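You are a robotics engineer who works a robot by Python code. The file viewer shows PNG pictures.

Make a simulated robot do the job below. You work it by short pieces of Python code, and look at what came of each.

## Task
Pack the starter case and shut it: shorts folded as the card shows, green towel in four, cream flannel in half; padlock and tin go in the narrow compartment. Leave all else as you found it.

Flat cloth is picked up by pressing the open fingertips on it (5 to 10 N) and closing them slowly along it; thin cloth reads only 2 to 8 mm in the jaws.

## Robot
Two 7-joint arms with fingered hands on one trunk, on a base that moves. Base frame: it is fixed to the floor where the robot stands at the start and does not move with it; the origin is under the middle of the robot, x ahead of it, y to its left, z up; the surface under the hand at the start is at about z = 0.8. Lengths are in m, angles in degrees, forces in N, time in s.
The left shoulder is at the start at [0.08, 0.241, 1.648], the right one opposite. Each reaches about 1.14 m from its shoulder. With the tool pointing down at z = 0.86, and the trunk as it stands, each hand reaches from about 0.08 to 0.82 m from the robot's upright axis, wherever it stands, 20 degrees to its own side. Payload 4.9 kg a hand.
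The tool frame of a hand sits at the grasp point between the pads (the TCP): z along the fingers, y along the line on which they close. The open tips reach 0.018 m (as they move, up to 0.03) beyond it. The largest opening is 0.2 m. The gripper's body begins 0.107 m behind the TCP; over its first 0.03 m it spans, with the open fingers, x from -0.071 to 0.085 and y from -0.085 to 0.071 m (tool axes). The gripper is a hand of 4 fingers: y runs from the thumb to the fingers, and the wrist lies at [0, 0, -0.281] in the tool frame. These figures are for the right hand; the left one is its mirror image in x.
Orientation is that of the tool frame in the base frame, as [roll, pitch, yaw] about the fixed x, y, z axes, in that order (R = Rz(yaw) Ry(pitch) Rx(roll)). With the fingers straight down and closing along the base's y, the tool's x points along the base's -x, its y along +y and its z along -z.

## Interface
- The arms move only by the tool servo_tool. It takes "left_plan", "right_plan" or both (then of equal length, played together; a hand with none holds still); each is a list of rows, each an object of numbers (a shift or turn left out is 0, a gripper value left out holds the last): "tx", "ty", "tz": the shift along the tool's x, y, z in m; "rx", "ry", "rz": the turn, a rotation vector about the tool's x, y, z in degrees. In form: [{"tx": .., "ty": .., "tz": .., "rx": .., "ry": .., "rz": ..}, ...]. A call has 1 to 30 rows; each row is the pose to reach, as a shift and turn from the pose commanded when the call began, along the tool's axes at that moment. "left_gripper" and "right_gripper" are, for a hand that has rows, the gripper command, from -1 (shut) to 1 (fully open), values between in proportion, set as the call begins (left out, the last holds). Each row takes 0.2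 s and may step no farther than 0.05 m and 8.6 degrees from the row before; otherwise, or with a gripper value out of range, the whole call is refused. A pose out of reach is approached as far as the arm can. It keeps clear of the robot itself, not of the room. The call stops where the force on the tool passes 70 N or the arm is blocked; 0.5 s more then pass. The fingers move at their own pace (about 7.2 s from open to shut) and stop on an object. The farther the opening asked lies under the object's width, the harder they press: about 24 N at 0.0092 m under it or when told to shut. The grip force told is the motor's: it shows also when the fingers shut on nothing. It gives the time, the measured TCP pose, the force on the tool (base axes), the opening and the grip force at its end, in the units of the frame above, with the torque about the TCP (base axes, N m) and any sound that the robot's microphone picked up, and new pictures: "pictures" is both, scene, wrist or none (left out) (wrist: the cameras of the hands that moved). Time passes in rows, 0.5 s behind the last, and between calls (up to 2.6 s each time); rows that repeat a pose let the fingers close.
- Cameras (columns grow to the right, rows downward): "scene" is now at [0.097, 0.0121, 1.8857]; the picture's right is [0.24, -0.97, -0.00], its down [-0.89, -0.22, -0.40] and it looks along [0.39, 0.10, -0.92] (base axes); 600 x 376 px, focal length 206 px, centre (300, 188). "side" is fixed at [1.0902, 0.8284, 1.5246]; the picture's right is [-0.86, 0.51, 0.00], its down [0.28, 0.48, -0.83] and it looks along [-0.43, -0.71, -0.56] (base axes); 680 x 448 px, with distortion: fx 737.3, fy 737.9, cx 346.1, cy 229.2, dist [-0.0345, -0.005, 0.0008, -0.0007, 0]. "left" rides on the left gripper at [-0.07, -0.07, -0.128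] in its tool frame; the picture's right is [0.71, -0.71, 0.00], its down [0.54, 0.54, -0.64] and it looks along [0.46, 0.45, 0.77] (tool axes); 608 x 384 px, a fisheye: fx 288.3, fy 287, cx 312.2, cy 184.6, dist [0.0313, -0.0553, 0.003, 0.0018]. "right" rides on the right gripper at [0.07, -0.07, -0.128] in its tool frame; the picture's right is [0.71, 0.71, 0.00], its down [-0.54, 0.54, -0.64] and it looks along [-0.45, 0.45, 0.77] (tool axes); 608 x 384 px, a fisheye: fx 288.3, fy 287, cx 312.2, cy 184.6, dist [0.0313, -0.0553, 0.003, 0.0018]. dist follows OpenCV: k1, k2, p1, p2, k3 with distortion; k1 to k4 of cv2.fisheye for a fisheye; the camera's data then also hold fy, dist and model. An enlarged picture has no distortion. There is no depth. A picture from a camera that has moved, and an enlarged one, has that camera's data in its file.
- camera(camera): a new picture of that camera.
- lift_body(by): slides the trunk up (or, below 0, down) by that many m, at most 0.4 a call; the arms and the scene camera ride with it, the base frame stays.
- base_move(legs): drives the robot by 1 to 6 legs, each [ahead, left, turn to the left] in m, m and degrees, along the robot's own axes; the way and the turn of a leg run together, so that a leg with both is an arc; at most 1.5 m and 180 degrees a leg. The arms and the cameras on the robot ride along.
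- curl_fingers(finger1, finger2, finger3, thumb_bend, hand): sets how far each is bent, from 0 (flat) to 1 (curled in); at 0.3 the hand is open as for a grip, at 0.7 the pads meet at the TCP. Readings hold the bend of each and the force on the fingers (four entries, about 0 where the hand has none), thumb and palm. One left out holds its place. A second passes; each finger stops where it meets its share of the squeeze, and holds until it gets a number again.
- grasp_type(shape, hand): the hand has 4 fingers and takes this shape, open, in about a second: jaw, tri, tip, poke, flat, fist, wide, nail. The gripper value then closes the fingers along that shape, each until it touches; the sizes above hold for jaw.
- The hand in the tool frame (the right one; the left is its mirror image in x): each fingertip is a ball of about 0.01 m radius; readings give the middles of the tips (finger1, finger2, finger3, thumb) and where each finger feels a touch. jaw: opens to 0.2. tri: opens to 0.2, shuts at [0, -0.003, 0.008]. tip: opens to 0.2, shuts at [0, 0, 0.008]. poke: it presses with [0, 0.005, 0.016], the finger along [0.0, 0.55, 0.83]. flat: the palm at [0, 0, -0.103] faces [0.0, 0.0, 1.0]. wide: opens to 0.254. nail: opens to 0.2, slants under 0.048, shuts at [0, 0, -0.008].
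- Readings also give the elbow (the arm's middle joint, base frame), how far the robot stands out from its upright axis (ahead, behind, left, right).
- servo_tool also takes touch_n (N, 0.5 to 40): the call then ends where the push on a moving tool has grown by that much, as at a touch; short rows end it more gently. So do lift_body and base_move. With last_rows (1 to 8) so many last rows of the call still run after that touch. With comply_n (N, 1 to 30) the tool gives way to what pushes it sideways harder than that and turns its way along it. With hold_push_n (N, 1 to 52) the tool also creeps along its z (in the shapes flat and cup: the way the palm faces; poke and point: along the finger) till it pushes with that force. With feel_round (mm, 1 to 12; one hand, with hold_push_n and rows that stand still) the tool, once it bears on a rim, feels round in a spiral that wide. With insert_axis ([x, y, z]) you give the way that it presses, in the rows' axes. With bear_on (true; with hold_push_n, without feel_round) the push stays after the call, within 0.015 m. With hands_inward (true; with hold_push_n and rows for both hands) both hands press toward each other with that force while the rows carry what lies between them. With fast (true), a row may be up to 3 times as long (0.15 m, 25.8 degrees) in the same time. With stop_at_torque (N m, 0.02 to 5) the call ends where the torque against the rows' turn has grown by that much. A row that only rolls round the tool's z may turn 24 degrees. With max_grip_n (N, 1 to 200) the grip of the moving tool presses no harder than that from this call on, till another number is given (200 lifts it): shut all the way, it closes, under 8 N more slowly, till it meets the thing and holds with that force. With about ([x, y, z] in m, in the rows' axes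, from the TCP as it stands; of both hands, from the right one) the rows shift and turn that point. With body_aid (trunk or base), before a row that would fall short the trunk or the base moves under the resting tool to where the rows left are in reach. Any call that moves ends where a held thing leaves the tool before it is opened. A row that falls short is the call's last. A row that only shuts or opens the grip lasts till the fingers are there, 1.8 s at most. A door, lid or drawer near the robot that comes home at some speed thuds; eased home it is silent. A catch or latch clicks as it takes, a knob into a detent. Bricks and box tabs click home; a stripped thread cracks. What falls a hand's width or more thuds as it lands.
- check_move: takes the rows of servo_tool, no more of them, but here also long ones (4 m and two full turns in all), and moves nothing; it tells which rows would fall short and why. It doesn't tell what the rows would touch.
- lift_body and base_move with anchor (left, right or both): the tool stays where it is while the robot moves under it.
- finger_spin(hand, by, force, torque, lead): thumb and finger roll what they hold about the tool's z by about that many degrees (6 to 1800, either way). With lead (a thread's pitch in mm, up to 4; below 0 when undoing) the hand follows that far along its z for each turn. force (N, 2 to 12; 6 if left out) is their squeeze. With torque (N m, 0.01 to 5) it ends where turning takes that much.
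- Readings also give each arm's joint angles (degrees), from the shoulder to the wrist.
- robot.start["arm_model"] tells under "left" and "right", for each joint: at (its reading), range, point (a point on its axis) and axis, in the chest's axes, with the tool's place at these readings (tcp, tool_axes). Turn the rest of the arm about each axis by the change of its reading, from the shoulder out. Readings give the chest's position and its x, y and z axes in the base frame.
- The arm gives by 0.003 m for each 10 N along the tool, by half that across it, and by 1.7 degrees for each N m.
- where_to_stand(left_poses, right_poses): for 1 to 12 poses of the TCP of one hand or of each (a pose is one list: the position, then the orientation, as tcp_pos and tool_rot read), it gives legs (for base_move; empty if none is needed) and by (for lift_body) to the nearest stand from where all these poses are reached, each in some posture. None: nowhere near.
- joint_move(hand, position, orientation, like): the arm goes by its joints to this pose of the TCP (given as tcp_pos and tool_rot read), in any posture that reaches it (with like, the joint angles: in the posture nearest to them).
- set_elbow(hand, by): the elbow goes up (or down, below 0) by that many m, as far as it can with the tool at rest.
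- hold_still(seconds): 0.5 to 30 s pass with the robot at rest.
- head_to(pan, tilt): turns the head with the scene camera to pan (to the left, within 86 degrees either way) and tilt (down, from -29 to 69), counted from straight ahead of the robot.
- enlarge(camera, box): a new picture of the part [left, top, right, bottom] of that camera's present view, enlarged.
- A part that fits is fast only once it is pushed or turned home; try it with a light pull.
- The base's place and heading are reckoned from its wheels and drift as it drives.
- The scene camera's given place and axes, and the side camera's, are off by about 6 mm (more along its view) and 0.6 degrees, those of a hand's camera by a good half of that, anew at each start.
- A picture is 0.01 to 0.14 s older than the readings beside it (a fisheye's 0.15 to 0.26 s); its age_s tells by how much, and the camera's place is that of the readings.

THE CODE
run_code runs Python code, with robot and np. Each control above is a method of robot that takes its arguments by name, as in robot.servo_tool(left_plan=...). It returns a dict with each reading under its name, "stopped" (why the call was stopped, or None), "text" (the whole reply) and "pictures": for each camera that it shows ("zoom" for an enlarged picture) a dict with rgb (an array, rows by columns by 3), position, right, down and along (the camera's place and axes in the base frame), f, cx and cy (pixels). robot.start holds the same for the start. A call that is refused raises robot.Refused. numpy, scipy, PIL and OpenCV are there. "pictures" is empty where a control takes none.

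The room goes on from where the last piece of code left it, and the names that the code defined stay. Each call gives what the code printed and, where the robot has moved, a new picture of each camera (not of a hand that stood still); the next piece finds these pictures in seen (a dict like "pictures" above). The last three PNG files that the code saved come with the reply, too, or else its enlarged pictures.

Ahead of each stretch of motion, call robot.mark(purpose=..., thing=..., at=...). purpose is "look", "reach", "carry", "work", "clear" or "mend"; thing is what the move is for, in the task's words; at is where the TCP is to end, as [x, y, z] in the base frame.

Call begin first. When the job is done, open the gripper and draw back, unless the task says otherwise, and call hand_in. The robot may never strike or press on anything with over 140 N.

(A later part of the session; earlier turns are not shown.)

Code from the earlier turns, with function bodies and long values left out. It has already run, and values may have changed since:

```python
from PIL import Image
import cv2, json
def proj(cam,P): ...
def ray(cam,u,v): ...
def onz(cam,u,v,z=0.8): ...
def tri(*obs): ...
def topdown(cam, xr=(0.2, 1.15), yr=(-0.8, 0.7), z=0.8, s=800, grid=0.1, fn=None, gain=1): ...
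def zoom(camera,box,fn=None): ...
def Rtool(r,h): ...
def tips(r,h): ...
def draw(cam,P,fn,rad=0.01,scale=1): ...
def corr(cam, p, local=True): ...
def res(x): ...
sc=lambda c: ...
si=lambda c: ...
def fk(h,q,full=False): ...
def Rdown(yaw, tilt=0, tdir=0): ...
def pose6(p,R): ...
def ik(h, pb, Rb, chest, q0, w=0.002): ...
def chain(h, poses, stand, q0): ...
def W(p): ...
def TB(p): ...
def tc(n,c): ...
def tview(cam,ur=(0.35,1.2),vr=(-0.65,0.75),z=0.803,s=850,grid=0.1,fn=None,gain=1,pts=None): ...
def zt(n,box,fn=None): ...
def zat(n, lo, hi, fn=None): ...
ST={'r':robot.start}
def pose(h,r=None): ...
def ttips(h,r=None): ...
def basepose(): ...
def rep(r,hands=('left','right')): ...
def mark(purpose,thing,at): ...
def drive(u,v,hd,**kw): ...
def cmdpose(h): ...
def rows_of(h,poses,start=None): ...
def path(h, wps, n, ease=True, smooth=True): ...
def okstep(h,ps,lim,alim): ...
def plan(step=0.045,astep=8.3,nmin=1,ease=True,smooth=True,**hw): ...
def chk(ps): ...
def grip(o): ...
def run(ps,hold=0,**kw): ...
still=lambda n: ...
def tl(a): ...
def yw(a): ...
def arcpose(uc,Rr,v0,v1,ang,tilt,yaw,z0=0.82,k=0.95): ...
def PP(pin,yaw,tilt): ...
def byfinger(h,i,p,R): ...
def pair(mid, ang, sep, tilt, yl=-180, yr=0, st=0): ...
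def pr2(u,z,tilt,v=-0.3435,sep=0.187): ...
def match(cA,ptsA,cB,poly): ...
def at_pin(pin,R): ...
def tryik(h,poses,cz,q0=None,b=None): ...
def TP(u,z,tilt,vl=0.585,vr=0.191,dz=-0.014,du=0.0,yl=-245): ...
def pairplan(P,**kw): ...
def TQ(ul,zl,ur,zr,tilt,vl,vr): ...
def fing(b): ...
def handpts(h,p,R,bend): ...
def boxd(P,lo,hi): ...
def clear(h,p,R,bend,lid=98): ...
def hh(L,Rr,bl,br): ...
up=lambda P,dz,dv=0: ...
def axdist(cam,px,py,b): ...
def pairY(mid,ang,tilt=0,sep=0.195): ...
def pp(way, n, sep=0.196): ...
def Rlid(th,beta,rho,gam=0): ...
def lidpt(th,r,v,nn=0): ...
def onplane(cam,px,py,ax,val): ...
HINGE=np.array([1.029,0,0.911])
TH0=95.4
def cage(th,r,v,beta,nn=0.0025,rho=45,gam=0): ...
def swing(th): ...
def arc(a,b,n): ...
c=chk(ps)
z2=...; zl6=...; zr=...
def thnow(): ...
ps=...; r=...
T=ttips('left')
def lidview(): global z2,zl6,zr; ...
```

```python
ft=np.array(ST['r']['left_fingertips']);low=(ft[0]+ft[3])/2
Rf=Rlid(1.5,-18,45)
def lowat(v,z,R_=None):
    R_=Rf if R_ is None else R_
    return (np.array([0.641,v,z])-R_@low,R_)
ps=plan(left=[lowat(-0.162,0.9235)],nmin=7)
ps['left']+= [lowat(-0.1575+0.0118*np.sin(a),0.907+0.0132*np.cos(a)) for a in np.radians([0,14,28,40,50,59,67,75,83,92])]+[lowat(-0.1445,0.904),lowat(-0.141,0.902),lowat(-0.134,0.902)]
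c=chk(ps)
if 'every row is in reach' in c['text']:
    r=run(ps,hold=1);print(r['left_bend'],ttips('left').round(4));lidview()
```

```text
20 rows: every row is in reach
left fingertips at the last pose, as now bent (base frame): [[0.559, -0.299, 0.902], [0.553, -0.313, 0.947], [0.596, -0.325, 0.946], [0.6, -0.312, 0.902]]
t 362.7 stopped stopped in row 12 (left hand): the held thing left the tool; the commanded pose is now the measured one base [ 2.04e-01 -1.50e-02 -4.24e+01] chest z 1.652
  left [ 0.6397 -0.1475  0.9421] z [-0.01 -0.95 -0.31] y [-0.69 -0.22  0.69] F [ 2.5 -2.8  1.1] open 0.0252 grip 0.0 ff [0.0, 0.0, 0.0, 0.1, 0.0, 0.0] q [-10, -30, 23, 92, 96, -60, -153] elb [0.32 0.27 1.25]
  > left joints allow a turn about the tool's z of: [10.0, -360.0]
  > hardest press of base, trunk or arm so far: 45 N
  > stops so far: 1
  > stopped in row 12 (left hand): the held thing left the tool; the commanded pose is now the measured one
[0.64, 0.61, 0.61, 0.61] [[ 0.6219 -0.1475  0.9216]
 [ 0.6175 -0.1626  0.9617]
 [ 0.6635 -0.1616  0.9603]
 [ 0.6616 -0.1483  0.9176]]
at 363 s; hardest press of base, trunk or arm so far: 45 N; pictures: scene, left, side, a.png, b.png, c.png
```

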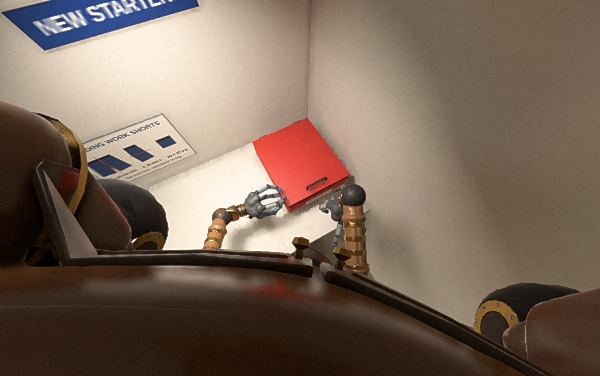

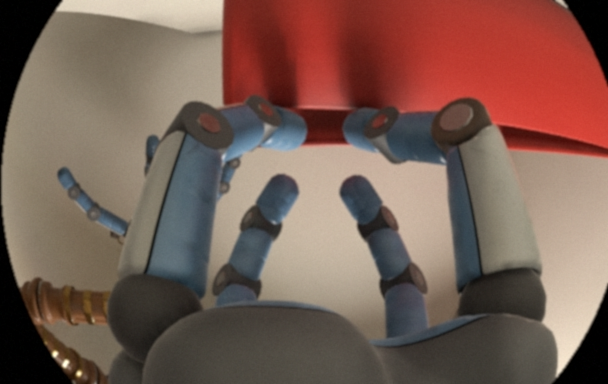

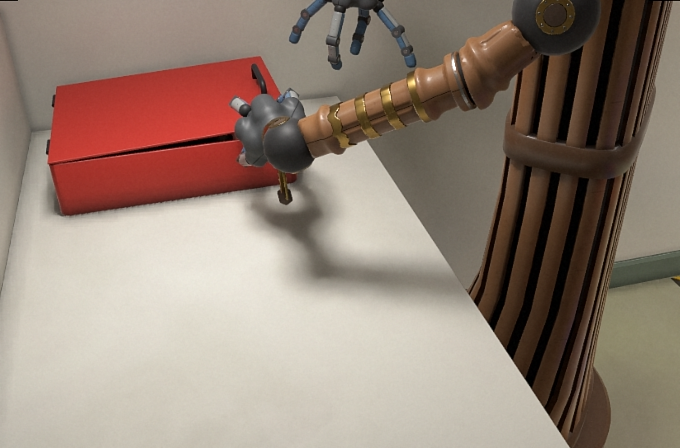

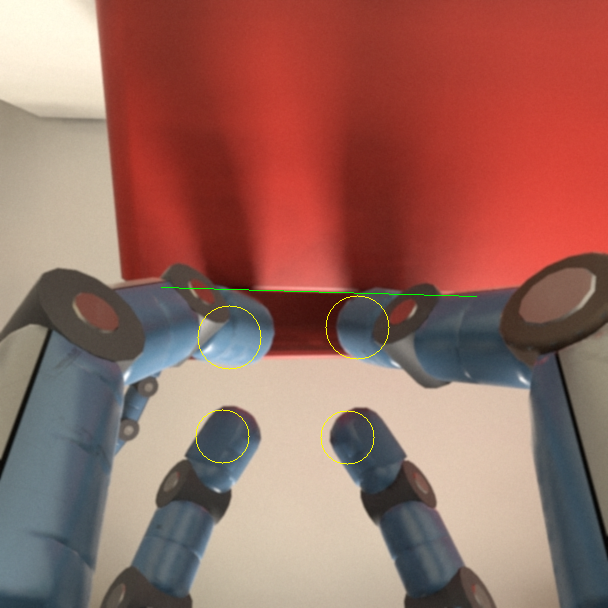

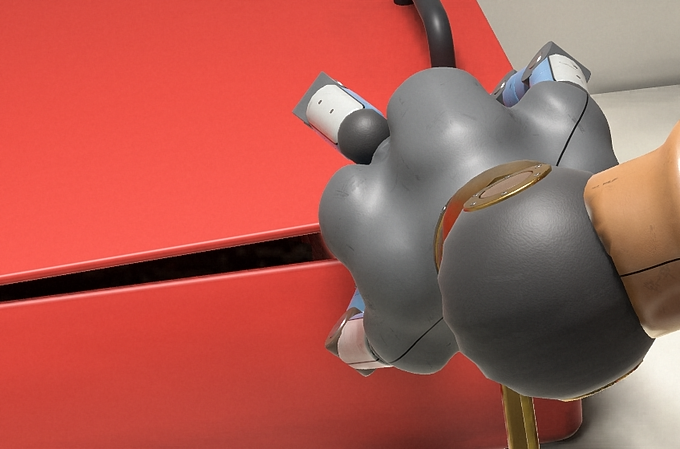

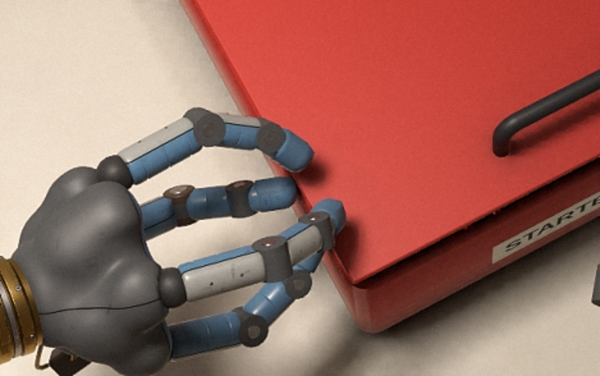

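```python
p0,R0=cmdpose('left');print(p0+R0@low)
ps={'left':[lowat(v,z) for v,z in [(-0.148,0.9145),(-0.1475,0.912),(-0.147,0.9095),(-0.1465,0.907),(-0.146,0.9045),(-0.1455,0.902),(-0.1445,0.8995),(-0.1425,0.898),(-0.139,0.897),(-0.132,0.897)]]}
r=run(ps,hold=1);print(r['left_bend'],ttips('left').round(4));lidview()
```

```text
[ 0.64127045 -0.14793969  0.91651903]
t 365.7 stopped None base [ 2.04e-01 -1.50e-02 -4.24e+01] chest z 1.652
  left [ 0.6402 -0.1327  0.9214] z [-0.01 -0.95 -0.31] y [-0.69 -0.22  0.69] F [ 1.8 -2.5  0.7] open 0.0257 grip 0.0 ff [0.1, 0.1, 0.1, 0.0, 0.0, 0.0] q [-9, -29, 24, 87, 97, -62, -157] elb [0.32 0.26 1.24]
  > left joints allow a turn about the tool's z of: [10.0, -360.0]
  > hardest press of base, trunk or arm so far: 45 N
  > stops so far: 1
[0.64, 0.61, 0.61, 0.6] [[ 0.6224 -0.1327  0.9009]
 [ 0.618  -0.1478  0.941 ]
 [ 0.6639 -0.1468  0.9396]
 [ 0.6623 -0.1334  0.8961]]
at 366 s; hardest press of base, trunk or arm so far: 45 N; pictures: scene, left, side, a.png, b.png, c.png
```

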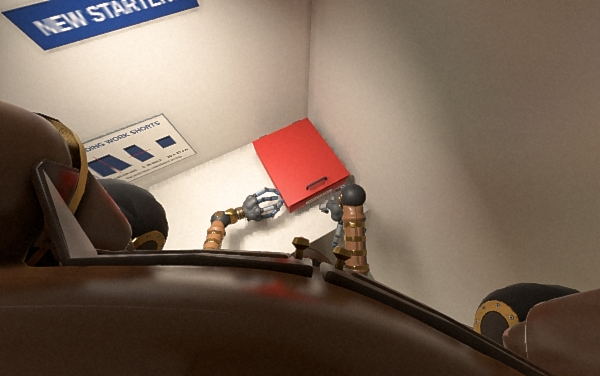

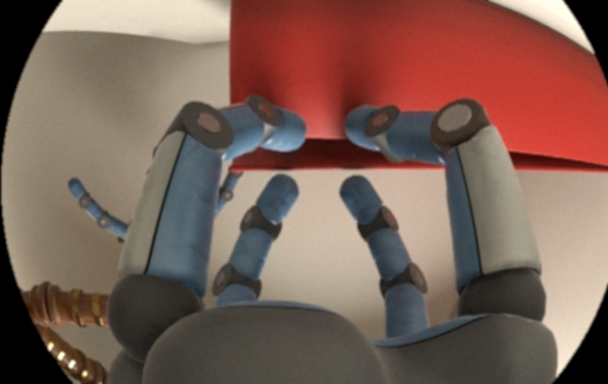

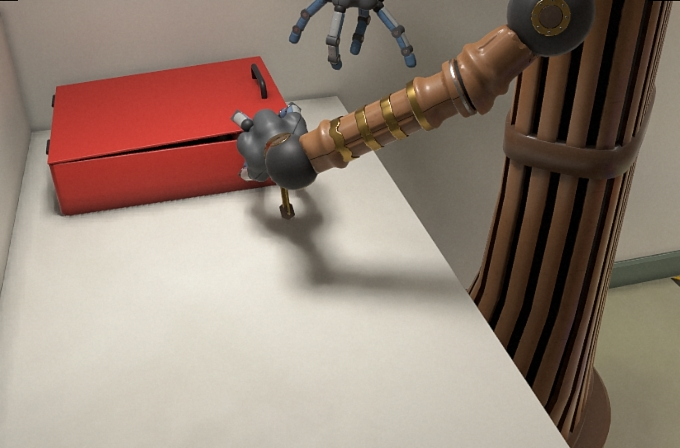

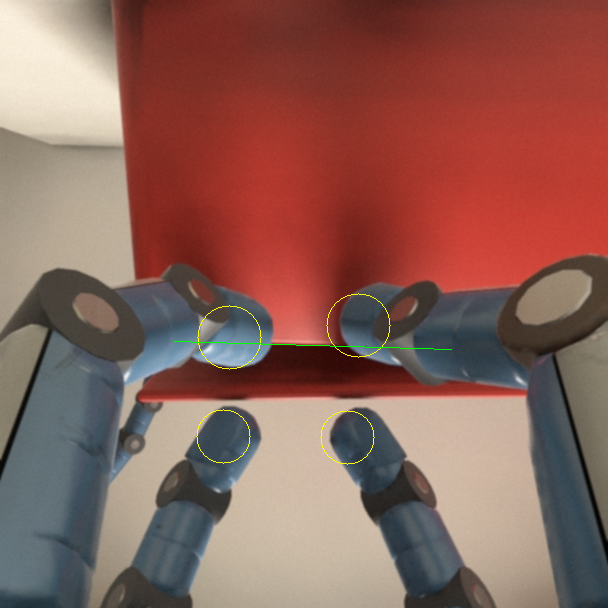

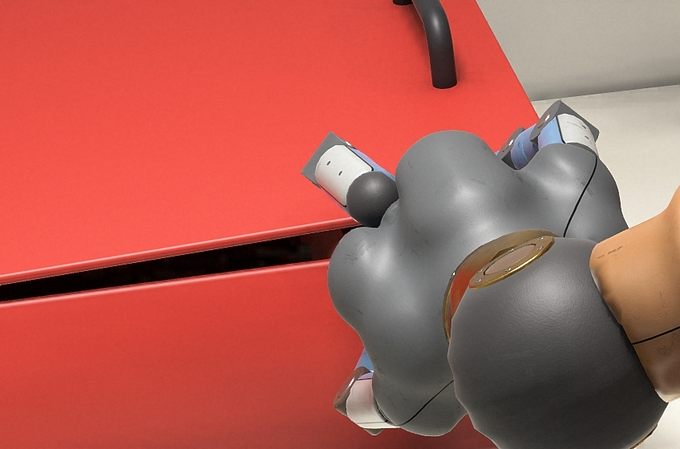

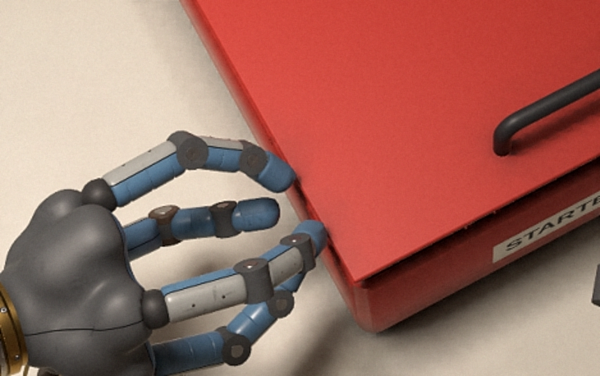

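```python
zh=zat('scene',(0.56,-0.45,0.9),(0.70,-0.2,0.98),'c.png');zh2=zat('side',(0.56,-0.45,0.9),(0.70,-0.2,0.98),'b.png')
zf_=zat('right',(0.57,-0.45,0.88),(0.6,-0.22,0.95),'a.png')
```

```text
at 366 s; hardest press of base, trunk or arm so far: 45 N; pictures: c.png, b.png, a.png
```

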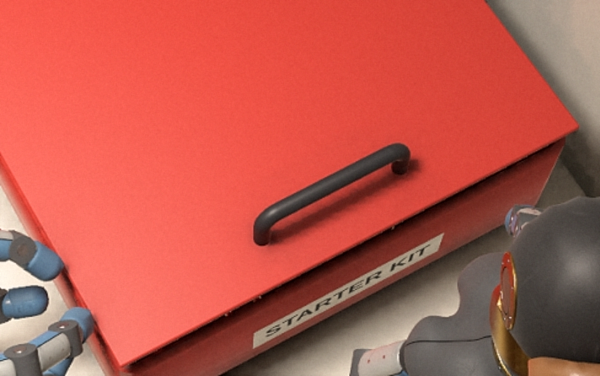

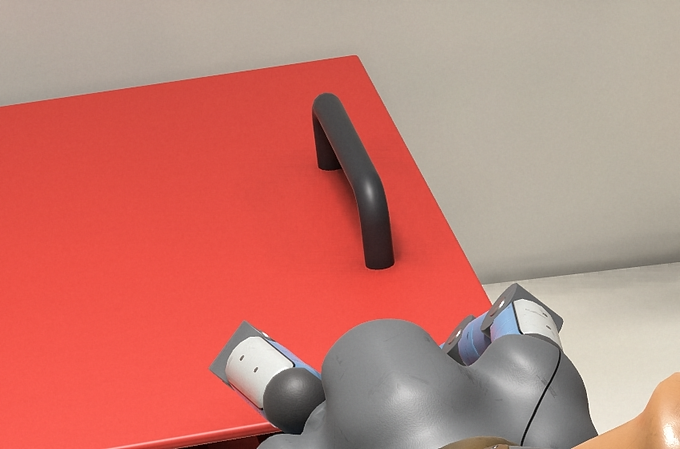

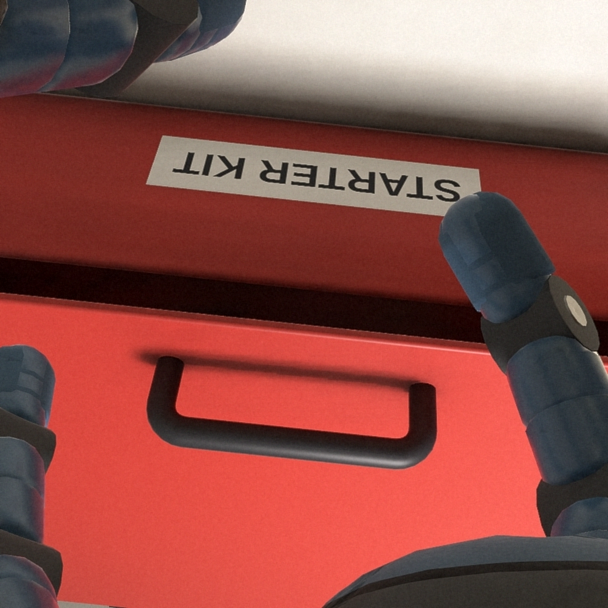

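```python
print(tri((zh,262,240),(zh2,380,264),(zf_,423,388)),tri((zh,400,168),(zh2,329,167),(zf_,170,361)),tri((zh,272,213),(zh2,372,190),(zf_,412,454)))
mark('reach','lid of the starter case',(0.607,-0.228,0.955))
r=rep(robot.grasp_type(shape='poke',hand='right'),('right',));print(r['right_fingertips'],r['right_bend'])
RP=Rdown(-40)
ps=plan(left=[((0.64,-0.085,0.935),Rlid(4,-20,45),0.3),((0.63,0.06,1.02),Rlid(10,-45,40),1.0)],
        right=[((0.52,-0.285,1.015),Rdown(-40,3,-40),0.55),((0.603,-0.231,0.972),RP,1.0)],nmin=12)
print(min(hh(a,b,[.61]*4,[.3]*4) for a,b in zip(ps['left'],ps['right'])));c=chk(ps)
```

```text
(array([ 0.6157, -0.2844,  0.9327]), [0.0033, 0.0024, 0.0022]) (array([ 0.6181, -0.3964,  0.9309]), [0.0035, 0.0025, 0.0018]) (array([ 0.6171, -0.291 ,  0.963 ]), [0.0037, 0.0021, 0.0032])
t 367.3 stopped None base [ 2.04e-01 -1.50e-02 -4.24e+01] chest z 1.652
  right [ 0.4256 -0.3406  0.9901] z [ 0.07 -0.05 -1.  ] y [0.64 0.77 0.  ] F [ 1.1 -1.4 -0.3] open 0.0 grip 0.1 ff [0.0, 0.0, 0.1, 0.1, 0.0, 0.1] q [9, -21, -27, 121, -10, -97, -78] elb [ 0.04 -0.14  1.22]
  > hardest press of base, trunk or arm so far: 45 N
  > stops so far: 1
[[0.0326, -0.0001, -0.0367], [0.0, 0.0318, -0.0337], [-0.032, -0.0002, -0.0373], [-0.0005, 0.0036, 0.0059]] [0.76, 0.75, 0.76, 0.8]
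0.131
12 rows: every row is in reach
left fingertips at the last pose, as now bent (base frame): [[0.603, -0.101, 1.006], [0.597, -0.134, 1.034], [0.641, -0.142, 1.025], [0.641, -0.109, 0.993]]
right fingertips at the last pose, as now bent (base frame): [[0.499, -0.362, 1.009], [0.543, -0.37, 1.006], [0.534, -0.415, 1.009], [0.52, -0.386, 0.966]]
at 367 s; hardest press of base, trunk or arm so far: 45 N; pictures: scene, right, side
```

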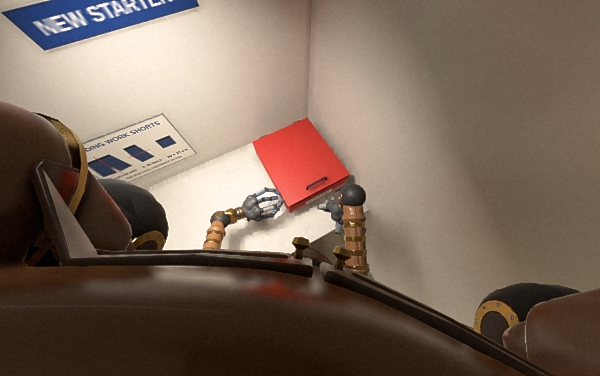

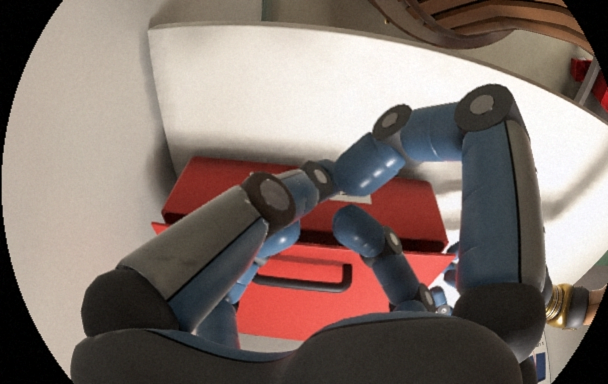

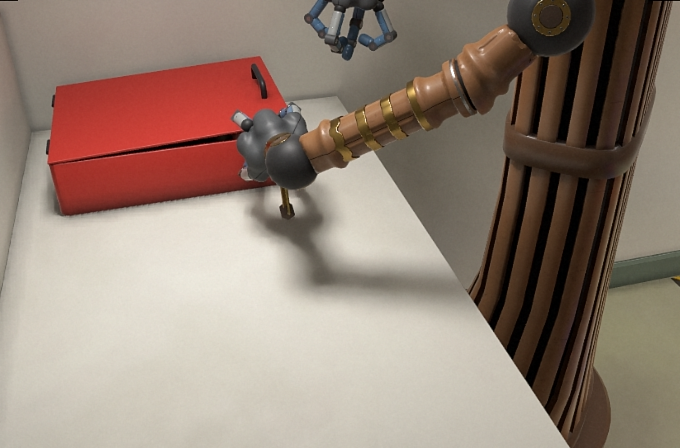

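```python
r=run(ps)
if not r['stopped']:
    mark('work','lid of the starter case',(0.603,-0.231,0.928))
    r=run(plan(right=[((0.603,-0.231,0.92),RP)],nmin=16,ease=False),touch_n=20);print(r['right_bend'],ttips('right').round(4))
    zs5=zat('side',(0.57,-0.3,0.88),(0.8,-0.14,0.98),'a.png')
```

```text
t 370.2 stopped None base [ 2.04e-01 -1.50e-02 -4.24e+01] chest z 1.652
  left [0.6299 0.0595 1.0204] z [-0.12 -0.71 -0.7 ] y [-0.53 -0.54  0.65] F [ 2.  -2.6 -1. ] open 0.0257 grip 0.1 ff [0.0, 0.0, 0.0, 0.0, 0.0, 0.0] q [-17, -48, 41, 118, 77, -73, -115] elb [0.29 0.39 1.33]
  right [ 0.6036 -0.2312  0.9715] z [-0. -0. -1.] y [ 0.64  0.77 -0.01] F [-0.9 -1.3  0. ] open 0.0 grip 0.0 ff [0.0, 0.0, 0.0, 0.0, 0.0, 0.1] q [-2, 9, -47, 95, 6, -101, -42] elb [ 0.19 -0.28  1.21]
  > left joints allow a turn about the tool's z of: [60.0, -240.0]
  > right joints allow a turn about the tool's z of: [210.0, -190.0]
  > hardest press of base, trunk or arm so far: 45 N
  > stops so far: 1
t 373.8 stopped stopped in row 16 (right hand): the force on the tool changed by as much as was asked; the commanded pose now lies on the row's line, as far along as the tool got base [ 2.04e-01 -1.50e-02 -4.24e+01] chest z 1.6518
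  right [ 0.6037 -0.2306  0.9355] z [ 0.  0. -1.] y [0.65 0.76 0.  ] F [-0.9  0.2  5.5] open 0.0 grip 0.1 ff [0.0, 0.0, 0.1, 0.0, 6.3, 0.0] q [-2, 8, -47, 91, 6, -96, -42] elb [ 0.19 -0.28  1.21]
  > right joints allow a turn about the tool's z of: [210.0, -190.0]
  > heard: click
  > hardest press of base, trunk or arm so far: 45 N
  > stops so far: 1
  > stopped in row 16 (right hand): the force on the tool changed by as much as was asked; the commanded pose now lies on the row's line, as far along as the tool got
[0.75, 0.75, 0.75, 0.81] [[ 0.5772 -0.2088  0.9743]
 [ 0.6255 -0.2048  0.9736]
 [ 0.6293 -0.2532  0.9743]
 [ 0.604  -0.2304  0.9277]]
at 374 s; hardest press of base, trunk or arm so far: 45 N; pictures: scene, right, left, side, a.png
```

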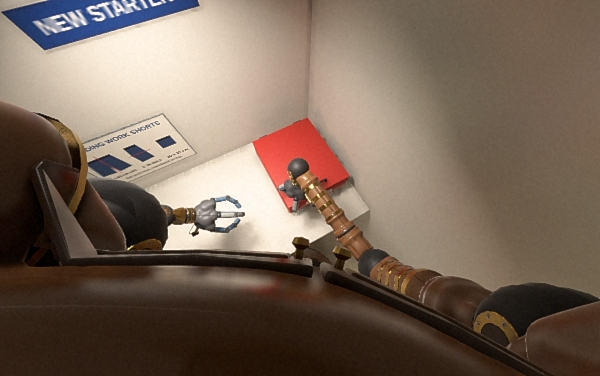

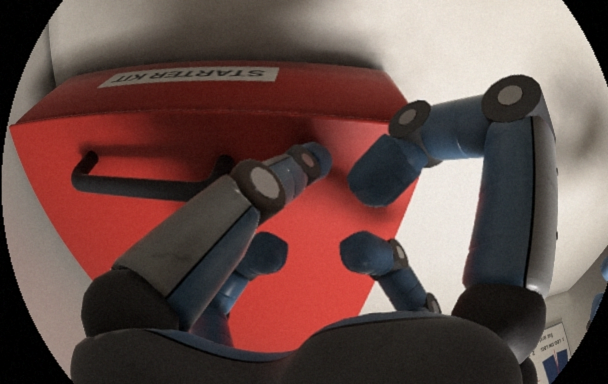

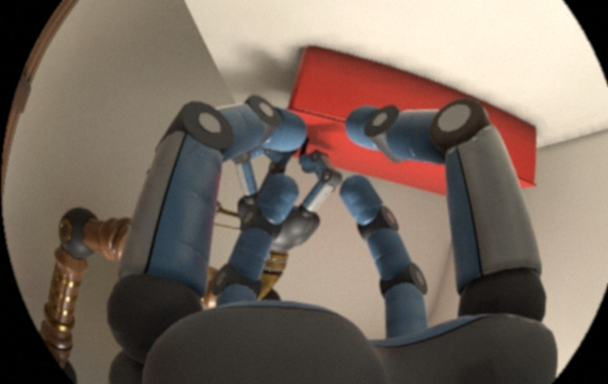

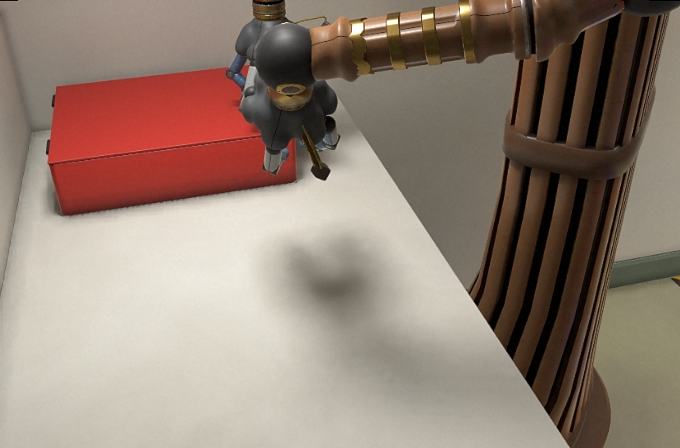

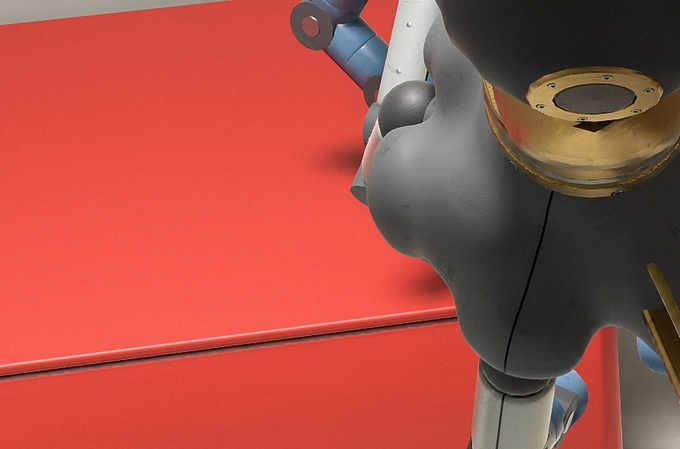

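```python
mark('clear','lid of the starter case',(0.46,-0.27,1.03))
ps=plan(right=[((0.59,-0.233,0.99),Rdown(-40,2,-40),0.4),((0.46,-0.27,1.035),Rdown(-45,8,-40),1.0)],
        left=[((0.59,0.10,1.035),Rlid(10,-48,40),1.0)],nmin=10)
c=chk(ps)
if 'every row is in reach' in c['text']:
    r=run(ps,left_gripper=1)
    r=rep(robot.grasp_type(shape='jaw',hand='right'))
    zs5=zat('side',(0.57,-0.53,0.8),(1.04,-0.14,0.96),'a.png')
    z2=zat('scene',(0.55,-0.55,0.8),(1.05,-0.14,0.93),'b.png')
    zs6=zat('side',(0.57,-0.2,0.88),(0.7,-0.14,0.93),'c.png')
```

```text
10 rows: every row is in reach
left fingertips at the last pose, as now bent (base frame): [[0.575, -0.051, 1.021], [0.569, -0.085, 1.048], [0.612, -0.093, 1.038], [0.614, -0.058, 1.009]]
right fingertips at the last pose, as now bent (base frame): [[0.348, -0.353, 1.066], [0.394, -0.366, 1.07], [0.38, -0.411, 1.076], [0.368, -0.387, 1.024]]
t 377.0 stopped None base [ 2.04e-01 -1.50e-02 -4.24e+01] chest z 1.652
  right [ 0.4599 -0.2697  1.0324] z [ 0.11 -0.09 -0.99] y [0.7  0.71 0.02] F [-0.3 -0.9 -0.2] open 0.0 grip 0.1 ff [0.0, 0.1, 0.0, 0.0, 0.1, 0.1] q [2, -19, -34, 125, -15, -101, -61] elb [ 0.03 -0.15  1.22]
  left [0.5892 0.1001 1.0347] z [-0.13 -0.67 -0.73] y [-0.55 -0.57  0.62] F [ 2.1 -1.8  1.1] open 0.1999 grip 0.0 ff [0.0, 0.0, 0.1, 0.1, 0.1, 0.0] q [-13, -55, 40, 122, 77, -73, -117] elb [0.25 0.41 1.37]
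  > left joints allow a turn about the tool's z of: [50.0, -200.0]
  > right joints allow a turn about the tool's z of: [10.0, -120.0]
  > hardest press of base, trunk or arm so far: 45 N
  > stops so far: 1
t 377.9 stopped None base [ 2.04e-01 -1.50e-02 -4.24e+01] chest z 1.652
  left [0.5893 0.1    1.0348] z [-0.13 -0.67 -0.73] y [-0.55 -0.57  0.62] F [ 1.9 -1.9  1.1] open 0.1999 grip 0.0 ff [0.1, 0.0, 0.1, 0.1, 0.1, 0.1] q [-13, -55, 40, 122, 77, -73, -117] elb [0.25 0.41 1.37]
  right [ 0.4601 -0.2697  1.0325] z [ 0.11 -0.09 -0.99] y [0.7  0.71 0.02] F [-0.3 -0.9 -0.2] open 0.1884 grip 0.1 ff [0.0, 0.0, 0.0, 0.0, 0.0, 0.0] q [2, -19, -34, 125, -14, -101, -61] elb [ 0.03 -0.15  1.22]
  > hardest press of base, trunk or arm so far: 45 N
  > stops so far: 1
at 378 s; hardest press of base, trunk or arm so far: 45 N; pictures: scene, right, left, side, a.png, b.png, c.png
```

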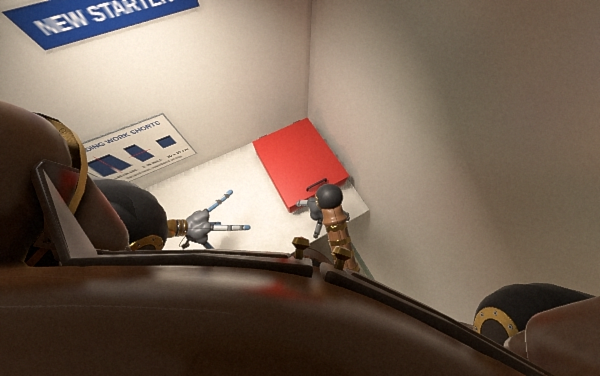

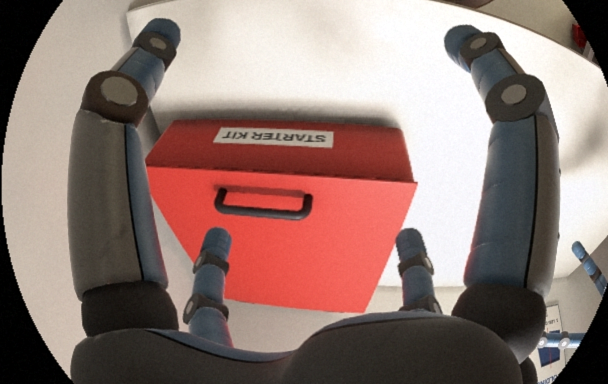

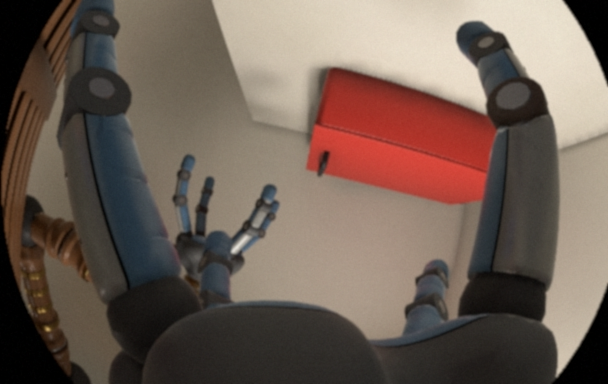

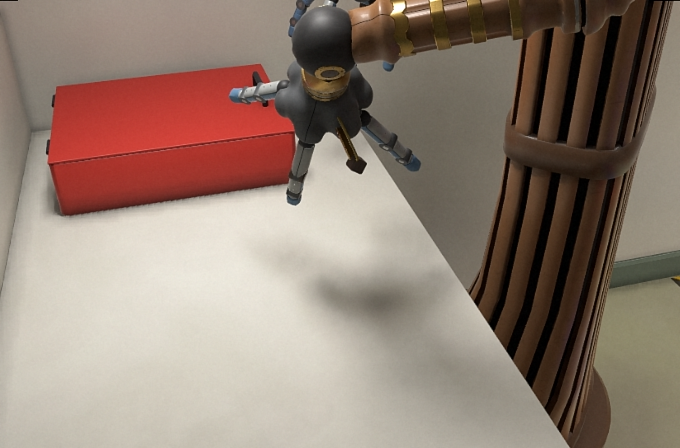

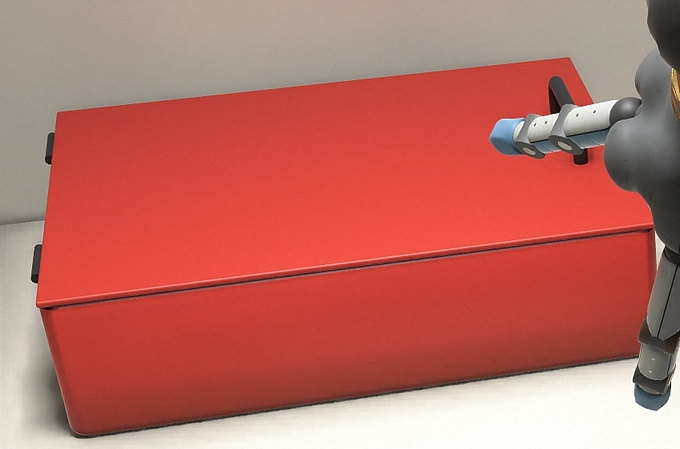

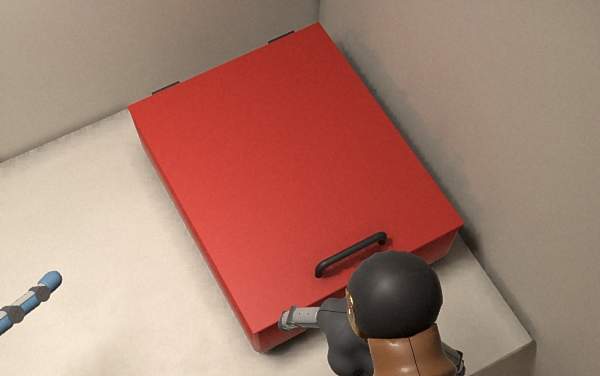

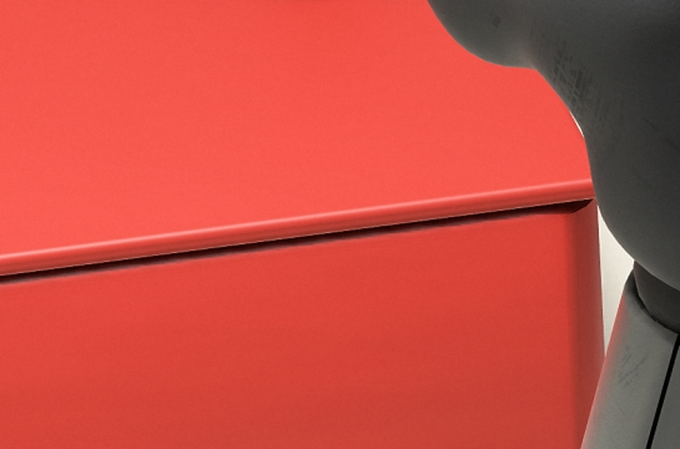

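Request:
hand_in()

```text
Handed in.
```

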